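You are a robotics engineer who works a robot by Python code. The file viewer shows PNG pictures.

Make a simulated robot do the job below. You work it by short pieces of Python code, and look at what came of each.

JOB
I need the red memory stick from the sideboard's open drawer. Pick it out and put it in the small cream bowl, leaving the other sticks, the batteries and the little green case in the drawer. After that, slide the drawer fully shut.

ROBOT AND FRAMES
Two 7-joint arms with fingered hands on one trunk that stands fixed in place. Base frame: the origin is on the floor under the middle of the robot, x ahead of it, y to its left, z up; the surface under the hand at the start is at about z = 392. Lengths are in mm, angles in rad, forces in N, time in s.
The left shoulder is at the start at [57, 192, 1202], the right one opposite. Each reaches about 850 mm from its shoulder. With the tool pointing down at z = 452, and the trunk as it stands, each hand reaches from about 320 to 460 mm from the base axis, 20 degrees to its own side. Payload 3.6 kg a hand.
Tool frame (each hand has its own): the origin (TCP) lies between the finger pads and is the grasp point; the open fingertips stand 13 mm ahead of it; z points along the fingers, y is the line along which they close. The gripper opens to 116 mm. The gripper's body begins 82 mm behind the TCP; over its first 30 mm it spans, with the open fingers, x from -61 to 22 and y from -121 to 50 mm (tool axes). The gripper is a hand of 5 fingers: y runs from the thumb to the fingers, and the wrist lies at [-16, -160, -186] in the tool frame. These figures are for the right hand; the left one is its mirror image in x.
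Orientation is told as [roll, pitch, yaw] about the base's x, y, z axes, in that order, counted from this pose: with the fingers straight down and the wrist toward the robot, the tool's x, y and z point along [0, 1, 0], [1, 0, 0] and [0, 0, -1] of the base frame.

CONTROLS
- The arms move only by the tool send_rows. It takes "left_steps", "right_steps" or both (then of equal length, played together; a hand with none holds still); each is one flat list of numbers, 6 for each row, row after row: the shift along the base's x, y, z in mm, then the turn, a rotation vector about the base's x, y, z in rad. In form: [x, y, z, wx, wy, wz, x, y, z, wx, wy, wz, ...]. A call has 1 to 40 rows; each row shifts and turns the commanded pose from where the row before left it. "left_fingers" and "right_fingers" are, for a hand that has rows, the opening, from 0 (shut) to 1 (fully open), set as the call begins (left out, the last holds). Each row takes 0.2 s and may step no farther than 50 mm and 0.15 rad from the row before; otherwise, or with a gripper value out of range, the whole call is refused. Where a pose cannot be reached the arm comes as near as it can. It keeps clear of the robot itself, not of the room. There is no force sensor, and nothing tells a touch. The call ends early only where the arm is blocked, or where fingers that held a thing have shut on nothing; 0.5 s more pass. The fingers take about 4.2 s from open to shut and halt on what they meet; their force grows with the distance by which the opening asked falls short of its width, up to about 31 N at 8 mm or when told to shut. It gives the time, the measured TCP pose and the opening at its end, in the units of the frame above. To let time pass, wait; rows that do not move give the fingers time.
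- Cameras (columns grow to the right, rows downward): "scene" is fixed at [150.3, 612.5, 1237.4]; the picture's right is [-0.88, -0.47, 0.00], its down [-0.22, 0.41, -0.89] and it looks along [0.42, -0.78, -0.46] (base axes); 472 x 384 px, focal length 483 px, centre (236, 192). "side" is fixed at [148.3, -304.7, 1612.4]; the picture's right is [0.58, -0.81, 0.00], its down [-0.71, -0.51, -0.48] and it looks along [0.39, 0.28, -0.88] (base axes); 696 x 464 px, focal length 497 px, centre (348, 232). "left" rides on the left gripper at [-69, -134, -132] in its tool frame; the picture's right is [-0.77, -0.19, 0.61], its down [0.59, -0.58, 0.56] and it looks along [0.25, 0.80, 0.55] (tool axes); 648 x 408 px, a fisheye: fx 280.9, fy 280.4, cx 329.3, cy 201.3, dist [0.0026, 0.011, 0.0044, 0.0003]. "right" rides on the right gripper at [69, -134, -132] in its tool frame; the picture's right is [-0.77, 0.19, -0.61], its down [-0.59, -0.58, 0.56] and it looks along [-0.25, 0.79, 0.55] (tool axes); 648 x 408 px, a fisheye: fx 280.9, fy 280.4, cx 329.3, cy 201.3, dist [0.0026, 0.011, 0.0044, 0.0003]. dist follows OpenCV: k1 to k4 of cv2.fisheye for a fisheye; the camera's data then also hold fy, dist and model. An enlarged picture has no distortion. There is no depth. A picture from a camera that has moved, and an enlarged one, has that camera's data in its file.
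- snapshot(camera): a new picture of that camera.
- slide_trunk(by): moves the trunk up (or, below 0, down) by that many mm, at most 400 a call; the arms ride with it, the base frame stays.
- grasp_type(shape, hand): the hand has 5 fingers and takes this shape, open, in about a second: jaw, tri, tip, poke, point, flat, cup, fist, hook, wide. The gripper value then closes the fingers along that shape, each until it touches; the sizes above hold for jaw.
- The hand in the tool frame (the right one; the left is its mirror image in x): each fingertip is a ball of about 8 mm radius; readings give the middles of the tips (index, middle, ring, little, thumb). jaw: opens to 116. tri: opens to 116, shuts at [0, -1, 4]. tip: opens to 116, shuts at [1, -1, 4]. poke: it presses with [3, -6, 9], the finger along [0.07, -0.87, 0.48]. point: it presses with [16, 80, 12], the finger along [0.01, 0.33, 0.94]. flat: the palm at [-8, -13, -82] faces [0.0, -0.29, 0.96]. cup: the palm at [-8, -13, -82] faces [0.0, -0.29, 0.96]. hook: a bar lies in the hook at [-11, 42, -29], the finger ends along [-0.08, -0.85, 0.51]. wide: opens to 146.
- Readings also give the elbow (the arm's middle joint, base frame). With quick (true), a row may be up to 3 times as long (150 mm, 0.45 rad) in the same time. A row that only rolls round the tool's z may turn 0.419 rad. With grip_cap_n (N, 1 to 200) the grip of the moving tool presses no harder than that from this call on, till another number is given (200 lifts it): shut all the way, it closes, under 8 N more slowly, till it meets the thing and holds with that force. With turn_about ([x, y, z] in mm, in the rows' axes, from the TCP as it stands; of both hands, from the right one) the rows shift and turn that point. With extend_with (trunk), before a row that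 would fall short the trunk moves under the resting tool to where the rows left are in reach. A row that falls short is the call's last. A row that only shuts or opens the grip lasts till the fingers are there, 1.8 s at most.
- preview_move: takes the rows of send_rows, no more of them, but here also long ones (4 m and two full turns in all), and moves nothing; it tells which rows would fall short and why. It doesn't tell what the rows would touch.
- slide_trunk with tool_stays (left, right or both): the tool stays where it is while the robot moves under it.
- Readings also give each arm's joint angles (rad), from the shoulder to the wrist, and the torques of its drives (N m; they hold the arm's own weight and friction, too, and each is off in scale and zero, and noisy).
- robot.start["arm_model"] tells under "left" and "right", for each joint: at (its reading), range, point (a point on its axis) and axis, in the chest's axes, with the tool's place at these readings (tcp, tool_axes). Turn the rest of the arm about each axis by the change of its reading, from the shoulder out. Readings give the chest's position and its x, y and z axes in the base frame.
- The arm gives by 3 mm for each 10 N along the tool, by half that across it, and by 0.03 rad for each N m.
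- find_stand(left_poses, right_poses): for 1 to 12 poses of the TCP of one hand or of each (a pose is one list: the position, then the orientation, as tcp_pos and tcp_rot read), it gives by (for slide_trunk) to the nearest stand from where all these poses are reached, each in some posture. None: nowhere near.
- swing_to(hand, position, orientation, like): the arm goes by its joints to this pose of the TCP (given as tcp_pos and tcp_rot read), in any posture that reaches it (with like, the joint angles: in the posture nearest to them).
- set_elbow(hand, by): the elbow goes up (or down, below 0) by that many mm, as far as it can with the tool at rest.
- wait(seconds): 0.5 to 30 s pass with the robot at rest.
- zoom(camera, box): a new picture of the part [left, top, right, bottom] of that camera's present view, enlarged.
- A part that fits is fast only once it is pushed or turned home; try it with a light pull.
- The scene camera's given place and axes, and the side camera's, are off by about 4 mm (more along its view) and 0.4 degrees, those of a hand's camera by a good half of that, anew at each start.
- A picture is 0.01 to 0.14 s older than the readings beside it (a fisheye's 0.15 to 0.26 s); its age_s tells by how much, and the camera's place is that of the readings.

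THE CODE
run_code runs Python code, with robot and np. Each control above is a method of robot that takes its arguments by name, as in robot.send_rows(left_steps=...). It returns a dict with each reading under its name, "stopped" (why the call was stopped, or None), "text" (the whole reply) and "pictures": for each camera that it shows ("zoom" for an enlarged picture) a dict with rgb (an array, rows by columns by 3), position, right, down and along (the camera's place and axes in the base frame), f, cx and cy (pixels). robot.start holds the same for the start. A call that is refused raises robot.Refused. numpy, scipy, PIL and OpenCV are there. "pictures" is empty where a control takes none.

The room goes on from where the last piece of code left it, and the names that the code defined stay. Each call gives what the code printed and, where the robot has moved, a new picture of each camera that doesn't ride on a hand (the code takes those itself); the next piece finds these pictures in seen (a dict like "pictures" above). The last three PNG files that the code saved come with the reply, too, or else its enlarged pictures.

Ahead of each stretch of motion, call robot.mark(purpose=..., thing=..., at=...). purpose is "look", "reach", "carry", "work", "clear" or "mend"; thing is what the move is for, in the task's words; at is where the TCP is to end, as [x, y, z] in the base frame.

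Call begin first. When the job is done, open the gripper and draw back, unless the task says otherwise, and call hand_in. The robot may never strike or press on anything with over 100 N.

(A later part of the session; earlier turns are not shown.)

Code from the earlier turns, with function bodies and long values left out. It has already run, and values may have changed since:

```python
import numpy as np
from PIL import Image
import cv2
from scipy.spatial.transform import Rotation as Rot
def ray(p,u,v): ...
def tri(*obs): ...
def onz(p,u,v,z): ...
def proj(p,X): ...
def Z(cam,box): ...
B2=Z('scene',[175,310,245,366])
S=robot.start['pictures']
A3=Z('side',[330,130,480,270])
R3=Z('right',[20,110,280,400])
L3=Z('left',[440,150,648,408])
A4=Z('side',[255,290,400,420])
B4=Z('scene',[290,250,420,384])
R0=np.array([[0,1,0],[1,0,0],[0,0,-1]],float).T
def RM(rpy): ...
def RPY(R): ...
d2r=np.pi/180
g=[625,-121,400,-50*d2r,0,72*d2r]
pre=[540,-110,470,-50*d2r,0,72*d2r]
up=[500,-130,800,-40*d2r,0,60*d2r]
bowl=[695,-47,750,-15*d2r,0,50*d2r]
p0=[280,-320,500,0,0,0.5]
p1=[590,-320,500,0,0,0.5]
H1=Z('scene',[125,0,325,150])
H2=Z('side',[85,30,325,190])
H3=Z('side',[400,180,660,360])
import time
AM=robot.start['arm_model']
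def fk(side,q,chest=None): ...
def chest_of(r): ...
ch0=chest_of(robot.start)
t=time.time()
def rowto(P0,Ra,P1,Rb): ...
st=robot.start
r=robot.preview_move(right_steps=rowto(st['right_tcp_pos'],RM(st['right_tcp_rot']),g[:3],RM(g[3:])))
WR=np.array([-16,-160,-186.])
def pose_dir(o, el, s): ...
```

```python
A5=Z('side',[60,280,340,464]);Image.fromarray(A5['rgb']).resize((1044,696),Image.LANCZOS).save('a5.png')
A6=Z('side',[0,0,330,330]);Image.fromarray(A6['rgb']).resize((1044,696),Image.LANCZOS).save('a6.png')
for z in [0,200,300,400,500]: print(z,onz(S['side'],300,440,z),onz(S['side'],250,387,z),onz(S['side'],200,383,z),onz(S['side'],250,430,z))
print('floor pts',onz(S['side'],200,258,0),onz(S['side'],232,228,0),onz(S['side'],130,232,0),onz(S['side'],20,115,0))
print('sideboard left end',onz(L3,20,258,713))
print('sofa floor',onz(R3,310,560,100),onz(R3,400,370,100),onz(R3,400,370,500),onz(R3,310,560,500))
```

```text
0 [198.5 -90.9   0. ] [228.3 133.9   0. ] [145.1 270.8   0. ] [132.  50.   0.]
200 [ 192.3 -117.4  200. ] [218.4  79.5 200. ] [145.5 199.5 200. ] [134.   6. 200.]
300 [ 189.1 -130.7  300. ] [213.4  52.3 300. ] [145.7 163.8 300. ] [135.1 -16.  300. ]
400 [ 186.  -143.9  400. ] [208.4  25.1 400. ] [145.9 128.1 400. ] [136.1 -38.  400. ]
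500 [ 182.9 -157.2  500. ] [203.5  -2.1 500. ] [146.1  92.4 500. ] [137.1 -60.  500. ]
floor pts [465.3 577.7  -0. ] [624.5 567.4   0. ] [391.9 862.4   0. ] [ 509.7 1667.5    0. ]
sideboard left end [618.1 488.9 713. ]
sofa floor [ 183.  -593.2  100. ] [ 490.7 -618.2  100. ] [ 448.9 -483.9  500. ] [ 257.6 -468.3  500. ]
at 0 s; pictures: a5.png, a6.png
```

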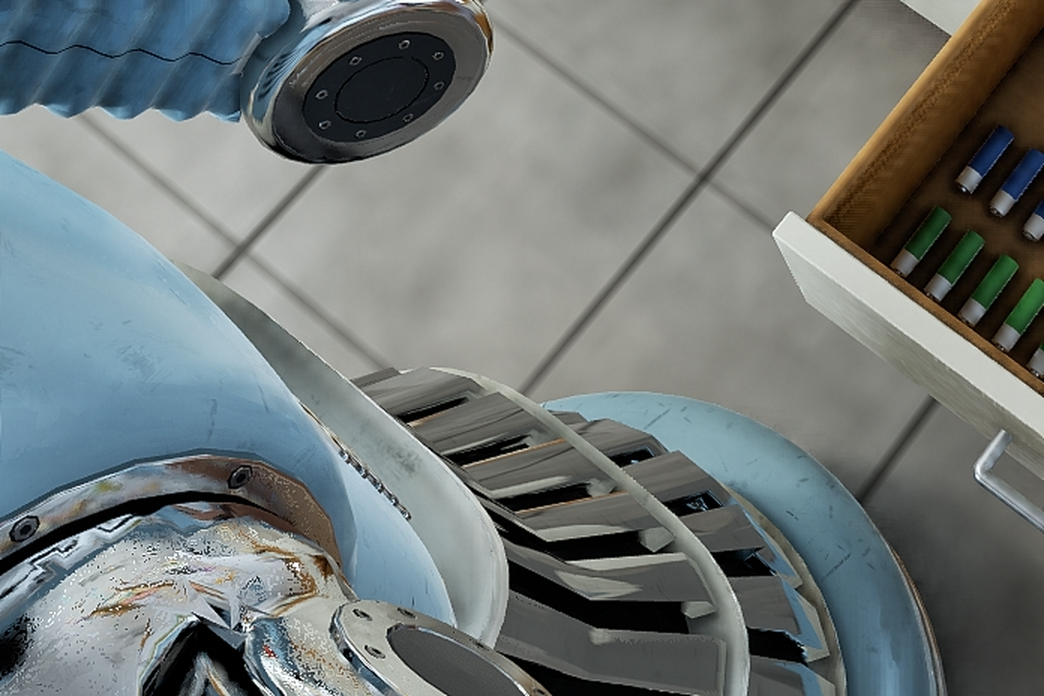

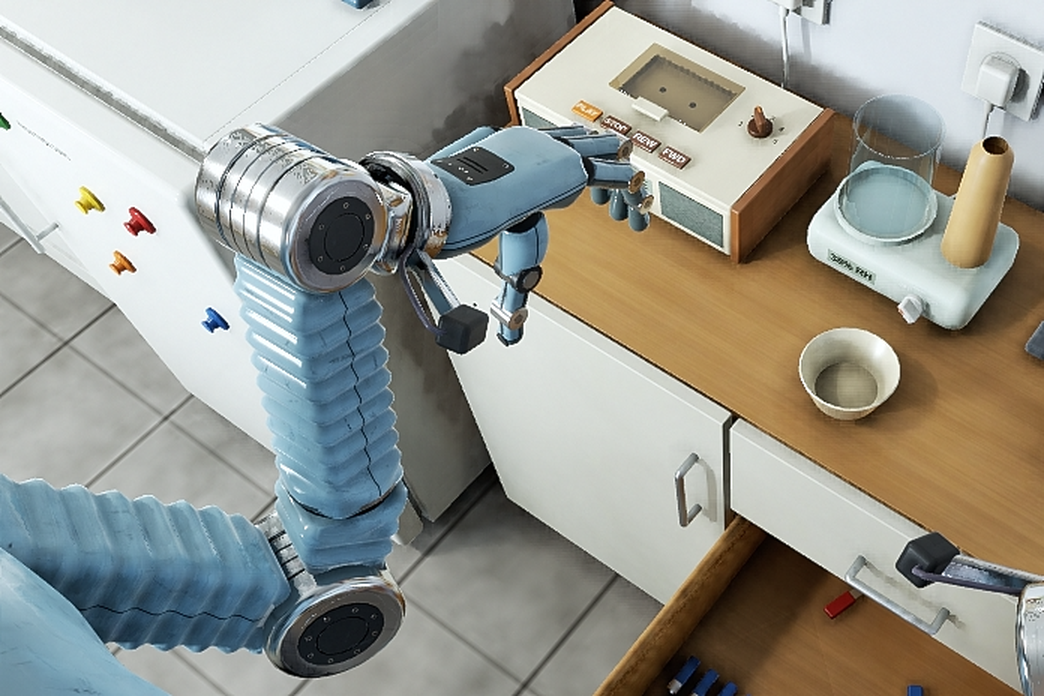

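```python
from scipy.optimize import least_squares
def ik(side,P,R,chest,q0,w=0.02):
    rg=np.array(AM[side]['range']);q0=np.clip(q0,rg[:,0]+1e-3,rg[:,1]-1e-3)
    def f(q):
        p,r,_,_=fk(side,q,chest)
        return np.r_[(p-P)/100,Rot.from_matrix(r@R.T).as_rotvec()*2,w*(q-q0)]
    s=least_squares(f,q0,bounds=(rg[:,0],rg[:,1]),xtol=1e-5,ftol=1e-6)
    return s.x,np.linalg.norm(s.fun[:3])*100,np.linalg.norm(s.fun[3:6])/2
def chest_guess(by,k=0.3):
    a=-by/300
    return np.array([26+90*a,-0.8,1200+by]),Rot.from_euler('y',0.083+k*a).as_matrix()
def interp(Pa,Ra,Pb,Rb,t):
    return np.array(Pa)*(1-t)+np.array(Pb)*t,Rot.from_rotvec(Rot.from_matrix(Rb@Ra.T).as_rotvec()*t).as_matrix()@Ra
for tgt,rpy in [([440,260,860],[0,0.3,-0.4]),([430,230,900],[0,0.2,-0.7]),([430,250,950],[0,0.1,-0.8]),([400,300,800],[0,0.3,-0.5])]:
  for k in [0.15,0.45]:
    q=np.array(st['left_joint angles']);worst=0
    for t in np.linspace(0,1,6):
        P,R=interp(st['left_tcp_pos'],RM(st['left_tcp_rot']),tgt,RM(rpy),t);q,e,er=ik('left',P,R,ch0,q);worst=max(worst,e)
    q1=q.copy()
    for by in np.linspace(0,-280,6):
        q,e,er=ik('left',np.array(tgt)+[0,0,by],RM(rpy),chest_guess(by,k),q);worst=max(worst,e)
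    print(tgt,k,round(worst,1),q1.round(2),q.round(2),fk('left',q,chest_guess(by,k))[2][[3,5]].round().tolist())
# collision model
boxes={'upper':([597,-420,540],[1000,490,720]),'uphandle':([563,-252,612],[597,-140,630]),
 'floor':([300,-410,370],[1000,15,392]),'front':([297,-417,365],[327,24,541]),'lwall':([315,-3,370],[1000,14,532]),'rwall':([315,-408,370],[1000,-391,532]),
 'batt':([335,-170,390],[470,-10,407]),'case':([385,-320,390],[448,-258,414]),'sofa':([0,-1000,0],[1000,-470,640])}
def grid(a,b,n=4): return np.array(np.meshgrid(*[np.linspace(a[i],b[i],n) for i in range(3)])).reshape(3,-1).T
def hand_pts(op=40):
    pts=[];h=op/2+8
    for c,r in [((1,h,4),8),((1,-h,4),8),((3,h+12,-16),13),((0,-h-12,-24),14),((8,h+28,-42),14),((0,-h-25,-58),18),((3,-60,-90),19),((71,-142,-138),24),((30,-132,-150),14)]: pts.append(list(c)+[r])
    for x in [10,-10,-30,-49]:
        for y,z in [(25,-85),(-5,-97),(-35,-110),(-65,-122),(55,-55),(30,-30)]: pts.append([x,y,z,13])
    pts+= [[-16,-100,-133,42],[-16,-125,-155,45]]
    pts+=[[-16,-160,-186,72]]
    return np.array(pts,float)
def clear(P,R,op=40,bx=None):
    H=hand_pts(op);X=np.array(P)+H[:,:3]@R.T;o={}
    for n,(a,b) in (bx or boxes).items():
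        d=np.linalg.norm(np.maximum(0,np.maximum(np.array(a)-X,X-np.array(b))),axis=1)-H[:,3]
        if n=='floor': d=d[2:];o[n]=(round(d.min()),int(d.argmin())+2)
        else:o[n]=(round(d.min()),int(d.argmin()))
    return o
for roll in [-35,-40,-45,-50,-55]:
    print(roll,clear([622,-120,403],RM([roll*d2r,0,72*d2r])))
for P,roll in [([510,-110,770],-25),([510,-110,650],-25),([510,-110,570],-25),([515,-110,520],-30),([530,-110,480],-38),([560,-110,450],-45)]:
    print(P,roll,clear(P,RM([roll*d2r,0,72*d2r])))
```

```text
[440, 260, 860] 0.15 0.0 [ 0.34  0.05  0.5   2.11  0.34 -1.95 -0.62] [ 0.24  0.08  0.54  2.39  0.51 -2.01 -0.55] [[165.0, 227.0, 605.0], [356.0, 313.0, 805.0]]
[440, 260, 860] 0.45 0.0 [ 0.34  0.05  0.5   2.11  0.34 -1.95 -0.62] [ 0.51  0.16  0.6   2.41  0.56 -2.01 -0.48] [[164.0, 244.0, 600.0], [356.0, 313.0, 805.0]]
[430, 230, 900] 0.15 7.7 [ 0.33  0.18  0.46  2.16  0.69 -2.01 -0.64] [ 0.22  0.26  0.52  2.44  0.9  -2.01 -0.5 ] [[162.0, 281.0, 616.0], [349.0, 320.0, 834.0]]
[430, 230, 900] 0.45 7.7 [ 0.33  0.18  0.46  2.16  0.69 -2.01 -0.64] [ 0.49  0.32  0.59  2.45  0.94 -2.01 -0.46] [[165.0, 291.0, 612.0], [349.0, 320.0, 834.0]]
[430, 250, 950] 0.15 6.9 [ 0.37  0.36  0.53  2.14  1.   -2.01 -0.58] [ 0.27  0.41  0.66  2.4   1.22 -2.01 -0.46] [[178.0, 328.0, 636.0], [344.0, 362.0, 871.0]]
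[430, 250, 950] 0.45 6.9 [ 0.37  0.36  0.53  2.14  1.   -2.01 -0.58] [ 0.53  0.47  0.75  2.41  1.25 -2.01 -0.43] [[181.0, 335.0, 633.0], [344.0, 362.0, 871.0]]
[400, 300, 800] 0.15 0.0 [ 0.16  0.1   0.57  2.04  0.52 -1.81 -0.81] [ 0.07  0.06  0.66  2.27  0.65 -1.84 -0.82] [[106.0, 229.0, 605.0], [322.0, 361.0, 745.0]]
[400, 300, 800] 0.45 0.0 [ 0.16  0.1   0.57  2.04  0.52 -1.81 -0.81] [ 0.31  0.14  0.71  2.29  0.7  -1.82 -0.75] [[98.0, 247.0, 602.0], [322.0, 361.0, 745.0]]
-35 {'upper': (7, 29), 'uphandle': (21, 35), 'floor': (9, 2), 'front': (86, 35), 'lwall': (39, 13), 'rwall': (79, 35), 'batt': (57, 7), 'case': (52, 7), 'sofa': (155, 35)}
-40 {'upper': (14, 29), 'uphandle': (36, 35), 'floor': (8, 2), 'front': (72, 35), 'lwall': (38, 13), 'rwall': (82, 35), 'batt': (45, 7), 'case': (44, 7), 'sofa': (159, 35)}
-45 {'upper': (22, 28), 'uphandle': (52, 35), 'floor': (7, 2), 'front': (59, 35), 'lwall': (37, 13), 'rwall': (85, 35), 'batt': (35, 7), 'case': (37, 7), 'sofa': (163, 35)}
-50 {'upper': (28, 28), 'uphandle': (67, 35), 'floor': (6, 2), 'front': (48, 35), 'lwall': (37, 13), 'rwall': (88, 35), 'batt': (25, 7), 'case': (31, 7), 'sofa': (167, 35)}
-55 {'upper': (35, 28), 'uphandle': (83, 35), 'floor': (5, 2), 'front': (37, 35), 'lwall': (36, 13), 'rwall': (91, 35), 'batt': (17, 7), 'case': (27, 7), 'sofa': (170, 35)}
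[510, -110, 770] -25 {'upper': (82, 0), 'uphandle': (141, 1), 'floor': (378, 2), 'front': (277, 1), 'lwall': (239, 0), 'rwall': (337, 1), 'batt': (352, 1), 'case': (368, 1), 'sofa': (309, 35)}
[510, -110, 650] -25 {'upper': (35, 32), 'uphandle': (55, 1), 'floor': (258, 2), 'front': (181, 7), 'lwall': (132, 0), 'rwall': (257, 35), 'batt': (233, 1), 'case': (259, 1), 'sofa': (222, 35)}
[510, -110, 570] -25 {'upper': (35, 32), 'uphandle': (38, 32), 'floor': (178, 2), 'front': (102, 7), 'lwall': (71, 2), 'rwall': (188, 35), 'batt': (154, 1), 'case': (194, 1), 'sofa': (179, 35)}
[515, -110, 520] -30 {'upper': (34, 32), 'uphandle': (49, 28), 'floor': (127, 2), 'front': (42, 7), 'lwall': (35, 4), 'rwall': (147, 35), 'batt': (107, 1), 'case': (161, 1), 'sofa': (165, 35)}
[530, -110, 480] -38 {'upper': (26, 32), 'uphandle': (55, 28), 'floor': (86, 2), 'front': (1, 7), 'lwall': (29, 13), 'rwall': (119, 35), 'batt': (79, 1), 'case': (122, 7), 'sofa': (167, 35)}
[560, -110, 450] -45 {'upper': (16, 31), 'uphandle': (62, 29), 'floor': (54, 2), 'front': (14, 35), 'lwall': (27, 13), 'rwall': (105, 35), 'batt': (71, 7), 'case': (78, 7), 'sofa': (173, 35)}
at 0 s; pictures: none, as the robot has not moved
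```

```python
from scipy.interpolate import PchipInterpolator
def mkpath(ways,step=35,rstep=0.11,minn=3,ease=True):
    # ways: list of (P,rpy); smooth path through them, returns poses
    A=np.array([list(p)+list(r) for p,r in ways],float)
    seg=[max(np.linalg.norm(A[i+1,:3]-A[i,:3])/step,Rot.from_matrix(RM(A[i+1,3:])@RM(A[i,3:]).T).magnitude()/rstep,1e-3) for i in range(len(A)-1)]
    s=np.r_[0,np.cumsum(seg)];f=PchipInterpolator(s,A)
    n=max(minn,int(np.ceil(s[-1]+(2 if ease else 0))))
    v=np.ones(n)
    if ease:
        for i,w in enumerate([0.33,0.67]):
            if i<n: v[i]=min(v[i],w);v[-1-i]=min(v[-1-i],w)
    return f(np.r_[0,np.cumsum(v)]/v.sum()*s[-1])
def rows_of(A):
    out=[]
    for a,b in zip(A[:-1],A[1:]): out+=rowto(a[:3],RM(a[3:]),b[:3],RM(b[3:]))
    return [float(x) for x in out]
cmdR=np.r_[st['right_tcp_pos'],st['right_tcp_rot']];cmdL=np.r_[st['left_tcp_pos'],st['left_tcp_rot']]
PR=mkpath([(cmdR[:3],cmdR[3:]),([505,-118,765],[-20*d2r,0,72*d2r])],step=40,rstep=0.12)
PL=mkpath([(cmdL[:3],cmdL[3:]),([410,280,810],[0,0.3,-0.45])],minn=len(PR)-1)
print(len(PR),len(PL))
print(robot.preview_move(left_steps=rows_of(PL),right_steps=rows_of(PR))['text'])
q=np.array(st['right_joint angles'])
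for a in PR: q,e,er=ik('right',a[:3],RM(a[3:]),ch0,q)
print(q.round(2),e)
for by in np.linspace(0,-260,5): q,e,er=ik('right',a[:3]+[0,0,by],RM(a[3:]),chest_guess(by),q)
print(q.round(2),e)
PI=mkpath([([505,-118,505],[-20*d2r,0,72*d2r]),([522,-118,458],[-26*d2r,0,72*d2r]),([558,-118,432],[-36*d2r,0,72*d2r]),([606,-118,422],[-45*d2r,0,72*d2r])],step=20)
for a in PI:
    q,e,er=ik('right',a[:3],RM(a[3:]),chest_guess(-260),q);c=clear(a[:3],RM(a[3:]))
    print(a[:3].round(),q.round(2),round(e,1),fk('right',q,chest_guess(-260))[2][3].round(),sorted([(v,k) for k,v in c.items()])[:3])
for z in range(765,500,-40): print(z,sorted([(v,k) for k,v in clear([505,-118,z],RM(PR[-1,3:])).items()])[:2])
```

```text
14 14
every row is in reach
left fingertips at the last pose, as now bent (base frame): [[462.0, 246.0, 785.0], [470.0, 263.0, 785.0], [479.0, 278.0, 790.0], [491.0, 290.0, 809.0], [352.0, 309.0, 826.0]]
right fingertips at the last pose, as now bent (base frame): [[519.0, -53.0, 758.0], [536.0, -59.0, 765.0], [550.0, -64.0, 775.0], [558.0, -66.0, 800.0], [485.0, -182.0, 762.0]]
[ 0.54  0.96 -0.88  1.7   1.37 -0.46 -0.94] 0.005061054152758451
[ 0.47  1.07 -0.68  1.99  1.07 -0.47 -0.7 ] 0.003968589012216258
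[ 505. -118.  505.] [ 0.47  1.07 -0.68  1.99  1.07 -0.47 -0.7 ] 0.0 [ 209. -447.  767.] [((36, 28), 'uphandle'), ((36, 32), 'upper'), ((42, 4), 'lwall')]
[ 506. -118.  498.] [ 0.47  1.06 -0.69  1.97  1.06 -0.46 -0.72] 0.0 [ 208. -445.  764.] [((35, 32), 'upper'), ((37, 28), 'uphandle'), ((41, 4), 'lwall')]
[ 509. -118.  486.] [ 0.47  1.04 -0.7   1.93  1.04 -0.43 -0.75] 0.0 [ 207. -441.  757.] [((30, 7), 'front'), ((34, 32), 'upper'), ((39, 28), 'uphandle')]
[ 515. -118.  469.] [ 0.47  1.   -0.72  1.88  1.01 -0.38 -0.79] 0.0 [ 207. -433.  747.] [((15, 7), 'front'), ((30, 31), 'upper'), ((40, 13), 'lwall')]
[ 524. -118.  455.] [ 0.47  0.96 -0.74  1.82  0.97 -0.34 -0.82] 0.0 [ 206. -426.  737.] [((10, 7), 'front'), ((27, 31), 'upper'), ((39, 13), 'lwall')]
[ 537. -118.  443.] [ 0.47  0.91 -0.75  1.76  0.91 -0.29 -0.86] 0.0 [ 206. -416.  726.] [((17, 7), 'front'), ((25, 31), 'upper'), ((38, 13), 'lwall')]
[ 554. -118.  434.] [ 0.48  0.86 -0.75  1.69  0.86 -0.23 -0.91] 0.0 [ 209. -405.  715.] [((25, 31), 'upper'), ((28, 7), 'front'), ((37, 13), 'lwall')]
[ 570. -118.  428.] [ 0.5   0.83 -0.76  1.62  0.83 -0.18 -0.94] 0.0 [ 214. -396.  709.] [((23, 27), 'upper'), ((32, 35), 'front'), ((34, 2), 'floor')]
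[ 587. -118.  424.] [ 0.53  0.8  -0.77  1.56  0.81 -0.13 -0.97] 0.0 [ 222. -387.  704.] [((16, 27), 'upper'), ((29, 2), 'floor'), ((36, 13), 'lwall')]
[ 600. -118.  422.] [ 0.55  0.78 -0.79  1.51  0.8  -0.09 -0.98] 0.0 [ 229. -382.  702.] [((13, 27), 'upper'), ((27, 2), 'floor'), ((36, 13), 'lwall')]
[ 606. -118.  422.] [ 0.56  0.77 -0.8   1.49  0.79 -0.08 -0.99] 0.0 [ 232. -379.  701.] [((11, 27), 'upper'), ((26, 2), 'floor'), ((35, 13), 'lwall')]
765 [((84, 0), 'upper'), ((139, 1), 'uphandle')]
725 [((57, 32), 'upper'), ((104, 1), 'uphandle')]
685 [((37, 32), 'upper'), ((76, 1), 'uphandle')]
645 [((36, 32), 'upper'), ((59, 1), 'uphandle')]
605 [((34, 32), 'uphandle'), ((36, 32), 'upper')]
565 [((29, 32), 'uphandle'), ((36, 32), 'upper')]
525 [((36, 28), 'uphandle'), ((36, 32), 'upper')]
at 0 s; pictures: scene, side
```

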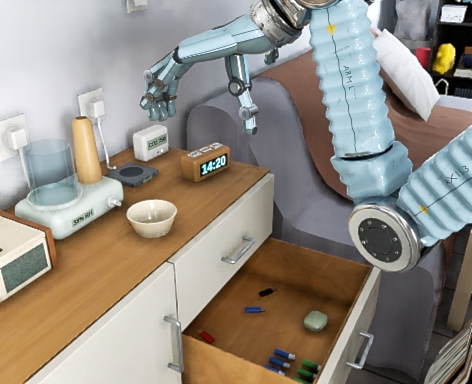

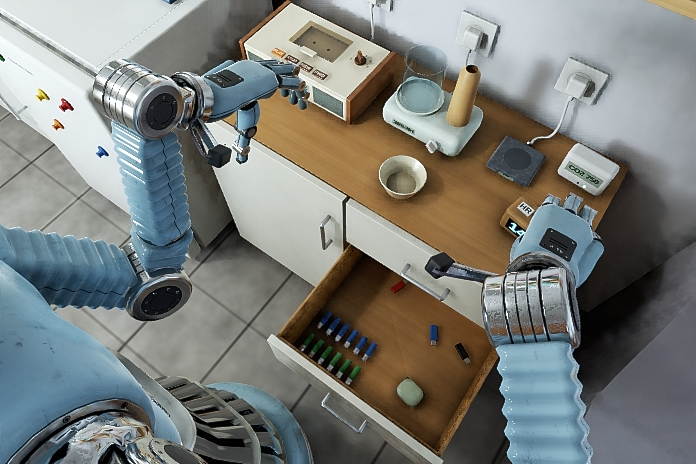

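```python
robot.mark(purpose='reach',thing='red memory stick',at=[622,-120,403])
r=robot.grasp_type(shape='tip',hand='right');print(r['right_fingertips'],r['right_tcp_pos'],r['right_tcp_rot'])
r=robot.send_rows(left_steps=rows_of(PL),right_steps=rows_of(PR),right_fingers=0.38);print(r['text'])
cmdR=PR[-1].copy();cmdL=PL[-1].copy()
def snap(c): 
    s=robot.snapshot(camera=c);return s['pictures'][c]
R10=snap('right');Image.fromarray(R10['rgb']).resize((1296,816),Image.LANCZOS).save('r.png')
L10=snap('left');Image.fromarray(L10['rgb']).resize((1296,816),Image.LANCZOS).save('l.png')
```

```text
[[0.3, 65.6, 3.6], [-9.3, -19.6, -39.2], [-26.0, -26.0, -47.7], [-36.5, -27.9, -51.5], [0.0, -66.9, 4.3]] [516.0, -329.8, 1023.7] [-0.001, 0.0, 0.0]
time_s: 4.2
left_tcp_pos: [409.0, 280.4, 808.8]
left_tcp_rot: [-0.007, 0.297, -0.45]
left_grip_width: 115.8
left_shape: jaw
left_fingertips: [[-9.0, 66.2, 5.2], [9.8, 66.2, 4.5], [28.0, 66.3, 0.7], [44.6, 65.3, -19.7], [0.0, -66.6, 3.2]]
left_joint angles: [0.04, 0.429, 0.251, 2.061, 0.719, -1.578, -0.379]
left_joint torques: [7.38, 4.75, 3.49, 6.11, 0.43, 0.87, 0.08]
left_elbow: [62.8, 329.8, 918.5]
right_tcp_pos: [504.8, -117.4, 766.2]
right_tcp_rot: [-0.353, -0.001, 1.258]
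right_grip_width: 44.6
right_shape: tip
right_fingertips: [[0.3, 30.2, 3.2], [-9.8, -19.9, -41.9], [-25.7, -26.9, -51.9], [-37.1, -28.9, -60.8], [1.4, -31.3, 4.4]]
right_joint angles: [0.565, 0.984, -0.934, 1.7, 1.386, -0.421, -0.932]
right_joint torques: [8.89, 9.82, 6.17, 2.48, 0.14, 0.95, 0.15]
right_elbow: [194.8, -422.9, 1047.7]
left joints allow a turn about the tool's z of: [1.745, -1.571]
right joints allow a turn about the tool's z of: [0.0, -3.142]
trunk travel left (down, up): [-394.0, 368.0]
chest position: [25.9, -0.5, 1200.2]
chest axes: [[0.9965, 0.0001, -0.0833], [-0.0001, 1.0, 0.0001], [0.0833, -0.0001, 0.9965]]
at 4 s; pictures: scene, side, r.png, l.png
```

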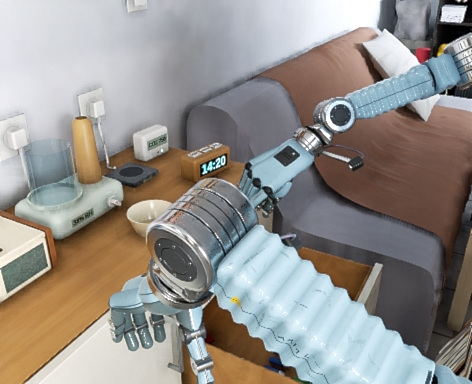

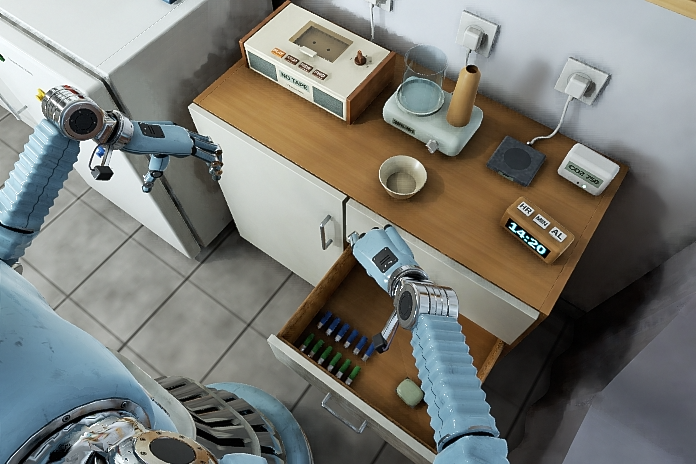

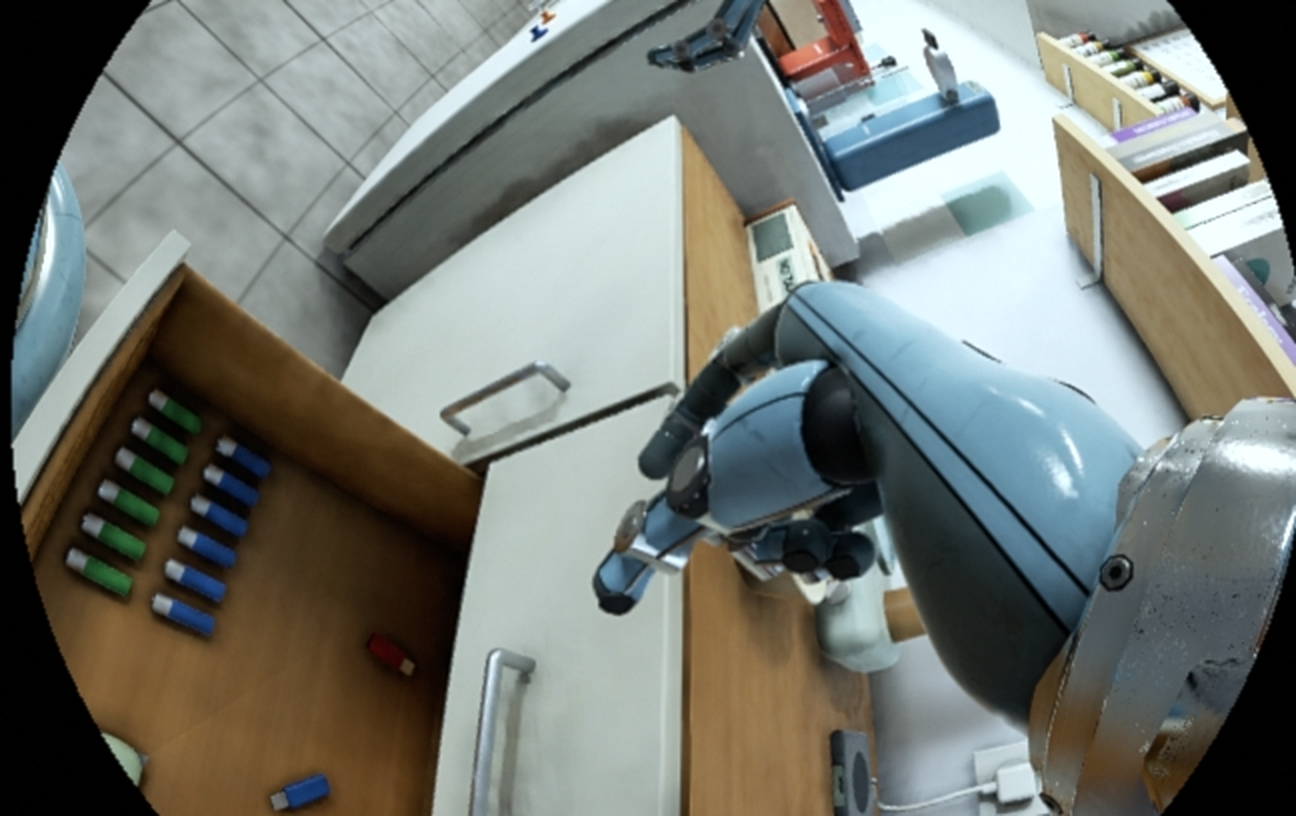

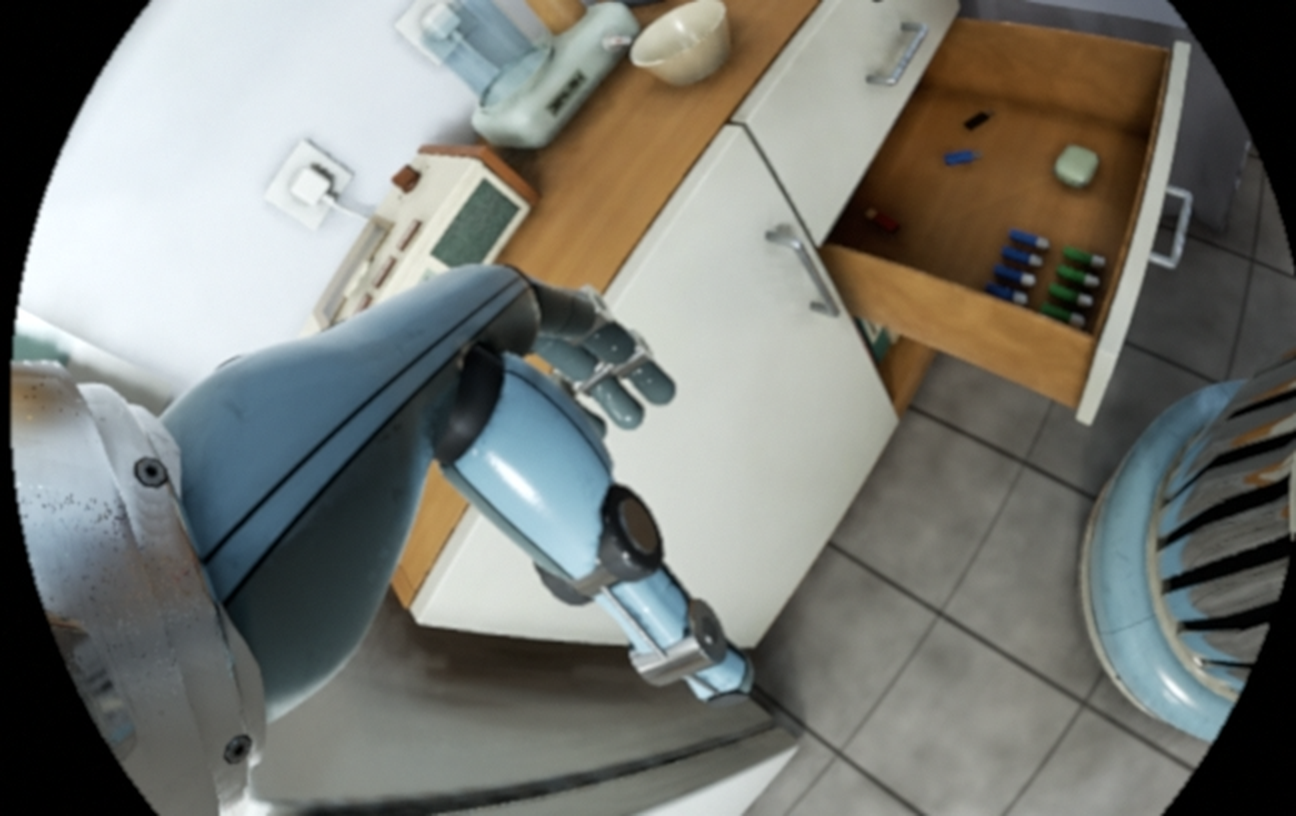

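```python
def Zat(cam,pic,X,h):
    u,v=proj(pic,X)[0];H,W=pic['rgb'].shape[:2]
    return Z(cam,[float(max(0,u-h)),float(max(0,v-h)),float(min(W,u+h)),float(min(H,v+h))])
def save(p,n,gam=1.0,sc=1.0,marks=None):
    im=(255*(p['rgb']/255.)**gam).astype(np.uint8)
    if sc!=1: im=cv2.resize(im,None,fx=sc,fy=sc,interpolation=cv2.INTER_CUBIC)
    im=np.ascontiguousarray(im)
    if marks is not None:
        for u,v in proj(p,marks): cv2.drawMarker(im,(int(round(u*sc)),int(round(v*sc))),(0,255,0),cv2.MARKER_CROSS,10,1)
    Image.fromarray(im).save(n)
stick=np.array([630,-122,396.])
R11=Zat('right',R10,stick,28);L11=Zat('left',L10,stick,28);L12=Z('left',[300,0,420,130])
save(R11,'r.png',0.55);save(L11,'l.png',0.55);save(L12,'l2.png')
print(R11['rgb'].shape,R11['f'],L11['f'])
```

```text
(648, 648, 3) 2037.3 2417.3
at 4 s; pictures: r.png, l.png, l2.png
```

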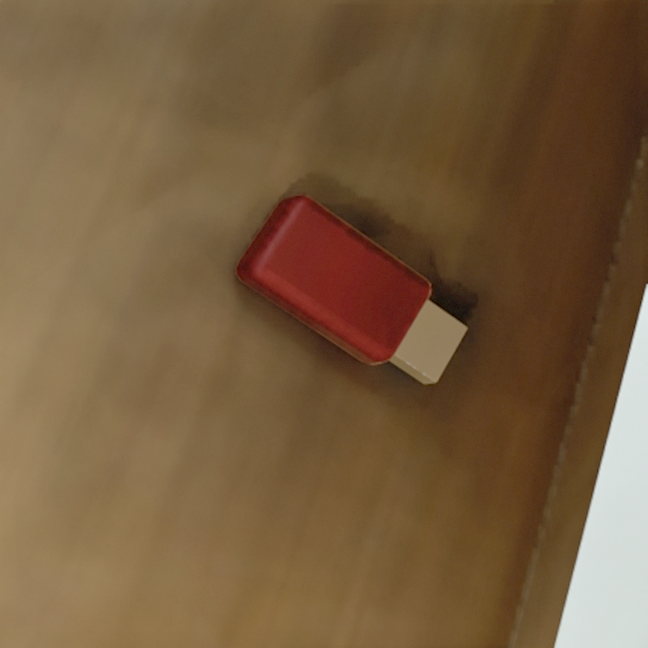

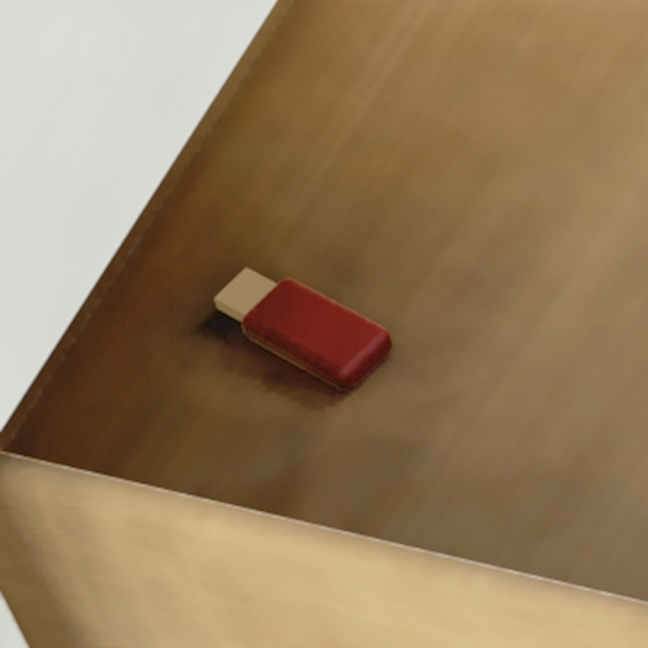

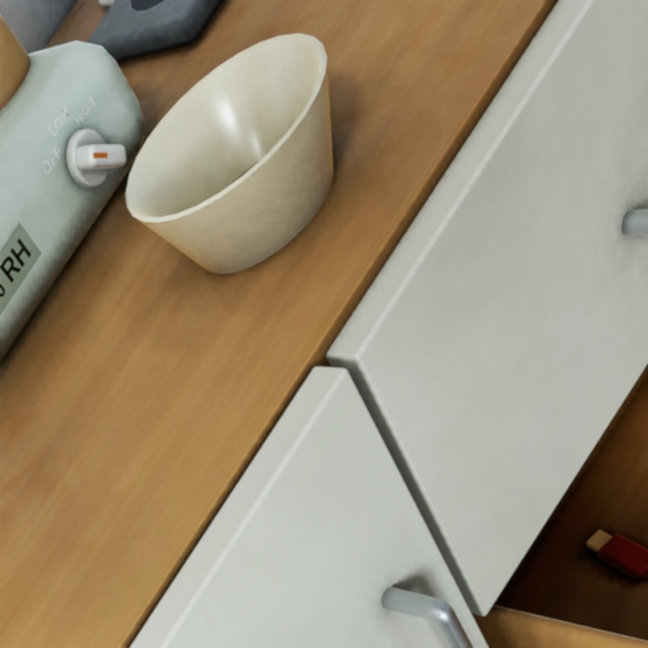

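```python
print('plug +y',tri((R11,468,327),(L11,213,296)),tri((R11,468,327),(L11,213,296),(B2,146,146)))
print('plug -y',tri((R11,437,381),(L11,246,267)),tri((R11,437,381),(L11,246,267),(B2,170,129)))
print('near +y',tri((R11,301,198),(L11,343,375)),'near -y',tri((R11,260,268),(L11,385,331)))
print('bottom corner',tri((R10,489/2,464/2),(L12,484,616)),'top corner',tri((R10,668/2,395/2),(L12,357,361)))
print('bowl',tri((L12,226,128),(A3,341,149),(R3,311,88)))
print('front corner',tri((R10,174/2,230/2),(A4,133,179),(L3,414,420)))
```

```text
plug +y (array([ 654.3, -125.7,  405.4]), [1.8, 1.8]) (array([ 656.3, -125.3,  399.4]), [0.6, 4.8, 4.3])
plug -y (array([ 650.7, -136.6,  405.2]), [1.5, 1.5]) (array([ 652.8, -136.3,  399.5]), [0.6, 4.4, 3.9])
near +y (array([ 607.2, -109.3,  405.2]), [1.3, 1.3]) near -y (array([ 603.1, -123.5,  406.6]), [1.1, 1.1])
bottom corner (array([595.2,  21.6, 543.8]), [2.3, 2.3]) top corner (array([596.4,  21.7, 713.8]), [1.7, 1.7])
bowl (array([696.2, -48.7, 764.4]), [1.8, 3.0, 2.0])
front corner (array([298.7,  22.5, 539.3]), [0.7, 0.9, 0.5])
at 4 s; pictures: none, as the robot has not moved
```

```python
robot.mark(purpose='reach',thing='red memory stick',at=[622,-121,403])
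r=robot.slide_trunk(by=-260);print(r['text'])
R20=snap('right');save(R20,'r.png',0.8,2)
L20=snap('left');save(L20,'l.png',0.8,2)
R21=Zat('right',R20,stick,45);save(R21,'r2.png',0.55)
```

```text
time_s: 8.0
left_tcp_pos: [410.3, 280.6, 549.6]
left_tcp_rot: [0.002, 0.306, -0.447]
left_grip_width: 115.8
left_shape: jaw
left_fingertips: [[-9.0, 66.2, 5.2], [9.8, 66.2, 4.5], [28.0, 66.3, 0.7], [44.6, 65.3, -19.7], [0.0, -66.6, 3.2]]
left_joint angles: [-0.07, 0.791, 0.22, 2.307, 0.887, -1.265, -0.086]
left_joint torques: [2.53, 6.15, 5.1, 4.64, 0.26, 0.99, 0.0]
left_elbow: [54.9, 422.7, 733.5]
right_tcp_pos: [504.8, -117.8, 505.5]
right_tcp_rot: [-0.348, 0.002, 1.255]
right_grip_width: 44.6
right_shape: tip
right_fingertips: [[0.3, 30.2, 3.2], [-9.8, -19.9, -41.9], [-25.7, -26.9, -51.9], [-37.1, -28.9, -60.8], [1.4, -31.3, 4.4]]
right_joint angles: [0.529, 1.131, -0.745, 2.009, 1.007, -0.414, -0.606]
right_joint torques: [6.33, 9.23, 4.48, 2.91, 0.2, 1.23, 0.09]
right_elbow: [222.1, -453.0, 782.1]
trunk travel left (down, up): [-134.0, 628.0]
chest position: [109.0, -0.2, 941.4]
chest axes: [[0.9325, 0.0, -0.361], [0.0, 1.0, 0.0], [0.361, 0.0, 0.9325]]
at 8 s; pictures: scene, side, r.png, l.png, r2.png
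```

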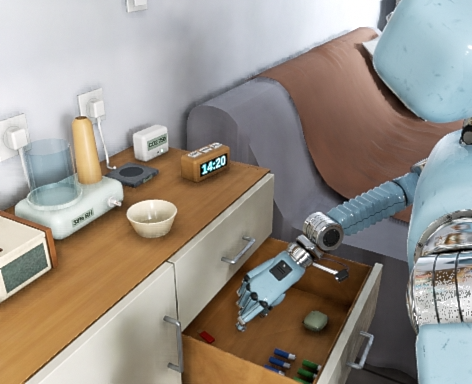

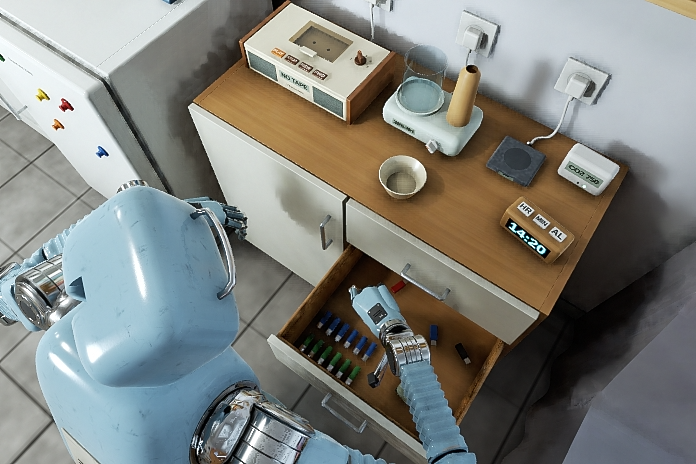

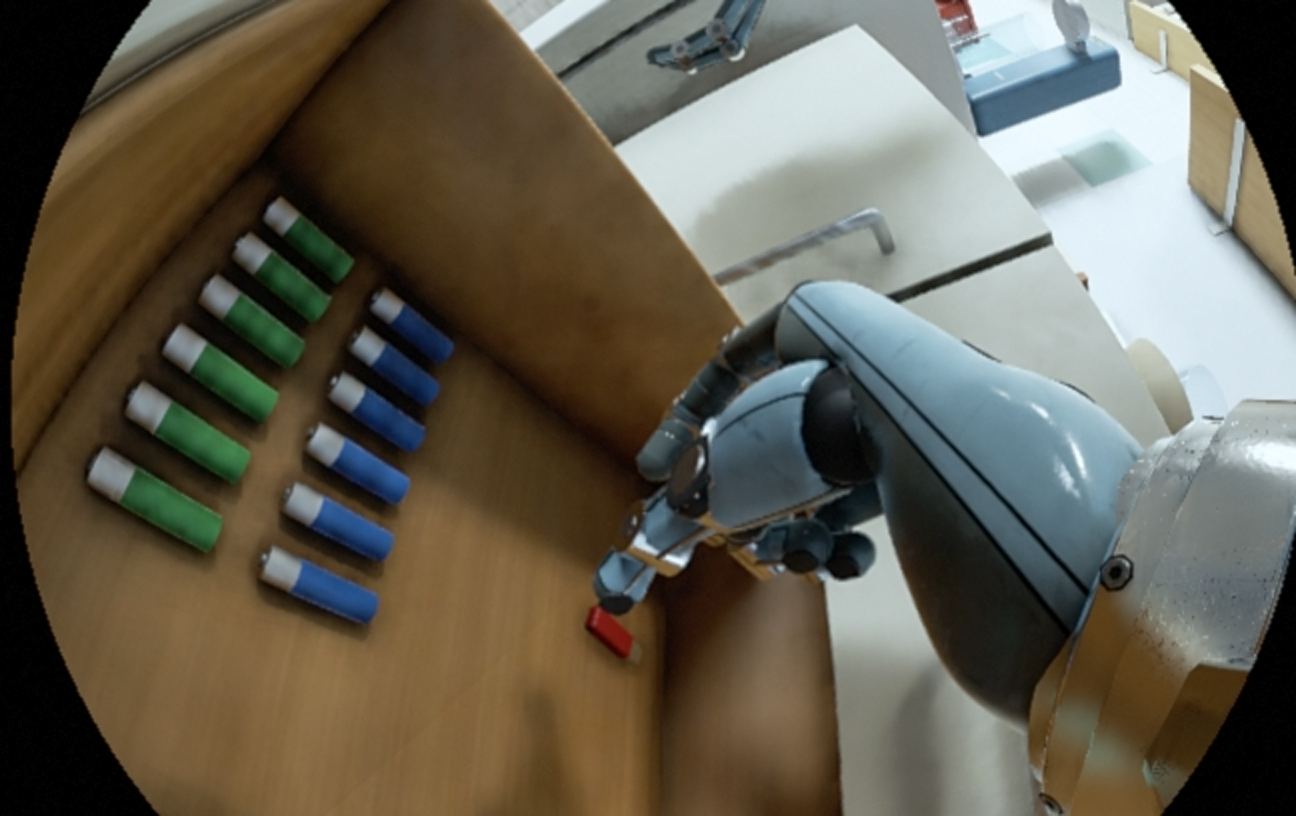

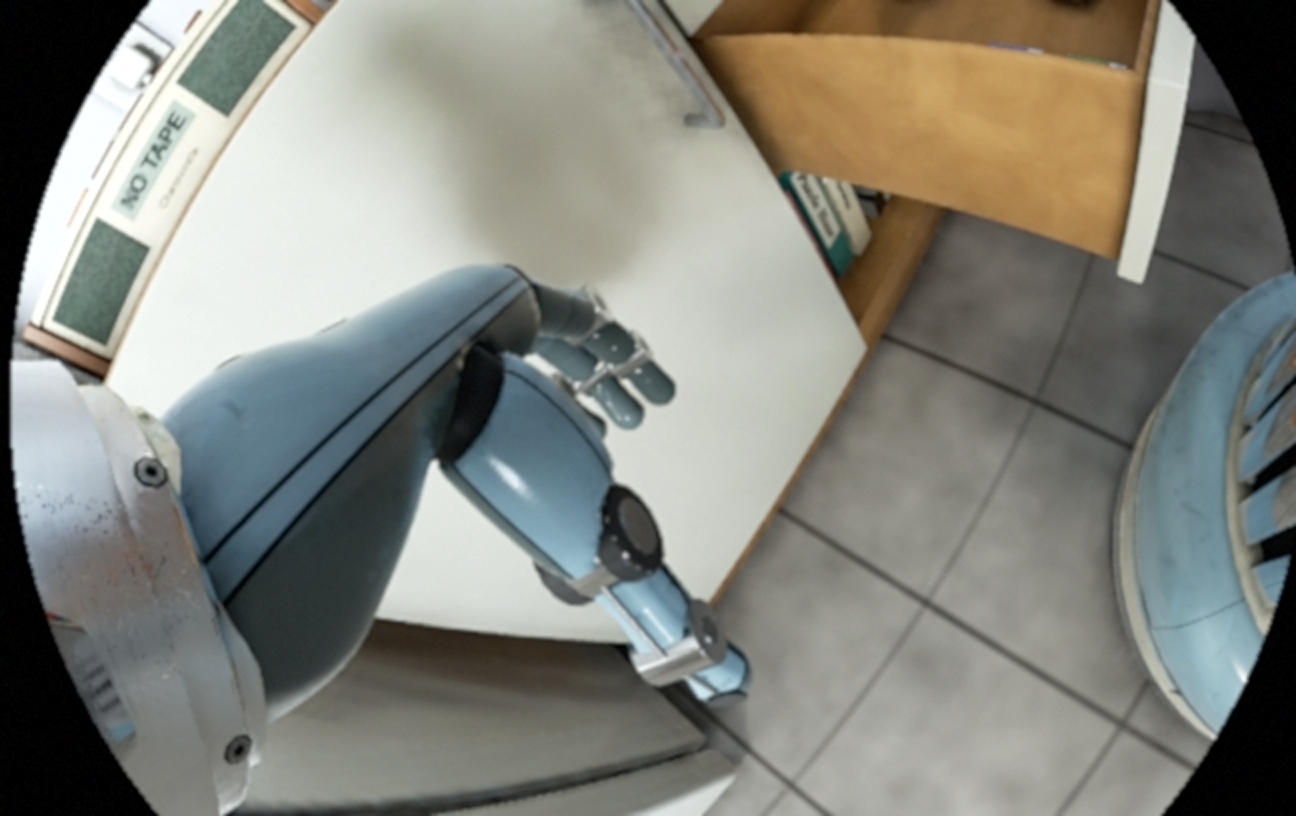

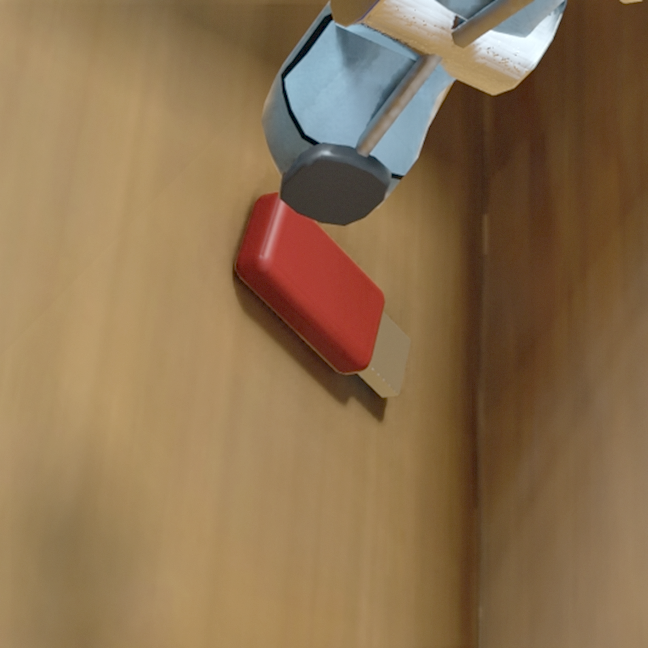

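```python
ch1=chest_of(r);last=r
print('plug +y',tri((R11,468,327),(R21,411,338)),tri((R11,468,327),(R21,411,338),(L11,213,296)))
print('plug -y',tri((R11,437,381),(R21,399,394)),tri((R11,437,381),(R21,399,394),(L11,246,267)))
print('plug -y low',tri((R11,425,385),(R21,383,398)))
print('near -y',tri((R11,260,268),(R21,265,259)))
print('back wall',onz(R21,481,350,392),onz(R21,480,600,392))
def tips(r,side='right'): return np.array(r[side+'_tcp_pos'])+np.array(r[side+'_fingertips'])@RM(r[side+'_tcp_rot']).T
T=tips(r);print(T)
R22=Zat('right',R20,r['right_tcp_pos'],65)
def save_c(p,n,C,rad=8,gam=0.7,marks=None,sc=1.5):
    im=(255*(p['rgb']/255.)**gam).astype(np.uint8);im=np.ascontiguousarray(cv2.resize(im,None,fx=sc,fy=sc,interpolation=cv2.INTER_CUBIC))
    for c in C:
        d=c-np.array(p['position']);d/=np.linalg.norm(d);a=np.cross(d,[0,0,1]);a/=np.linalg.norm(a);b=np.cross(d,a)
        th=np.linspace(0,2*np.pi,40);uv=proj(p,c+rad*(np.outer(np.cos(th),a)+np.outer(np.sin(th),b)))*sc
        cv2.polylines(im,[uv.round().astype(np.int32)],True,(0,255,0),1)
    if marks is not None:
        for u,v in proj(p,marks): cv2.drawMarker(im,(int(round(u*sc)),int(round(v*sc))),(255,255,0),cv2.MARKER_CROSS,10,1)
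    Image.fromarray(im).save(n)
save_c(R22,'r.png',T[[0,4]])
B20=Z('scene',[190,225,330,350]);save_c(B20,'b.png',T[[0,4]],sc=2)
A20=Z('side',[330,260,460,400]);save_c(A20,'a.png',T[[0,4]],sc=1.5)
```

```text
plug +y (array([ 659.2, -124. ,  394.5]), [0.2, 0.2]) (array([ 655.4, -126.2,  400.9]), [1.2, 3.1, 3.7])
plug -y (array([ 655.8, -135.3,  394.3]), [0.3, 0.3]) (array([ 651.9, -137.3,  400.7]), [1.3, 2.9, 3.3])
plug -y low (array([ 655.8, -135.7,  390.3]), [0.3, 0.3])
near -y (array([ 607.4, -121.3,  395.9]), [0.2, 0.2])
back wall [ 690.6 -119.8  392. ] [ 691.4 -168.   392. ]
[[ 514.9465937   -89.35070909  502.32911953]
 [ 493.82104325 -135.05815301  548.27006738]
 [ 502.62245872 -145.26680439  563.10679622]
 [ 509.31064741 -149.530299    575.36488521]
 [ 495.25148538 -147.61817683  500.94893429]]
at 8 s; pictures: r.png, b.png, a.png
```

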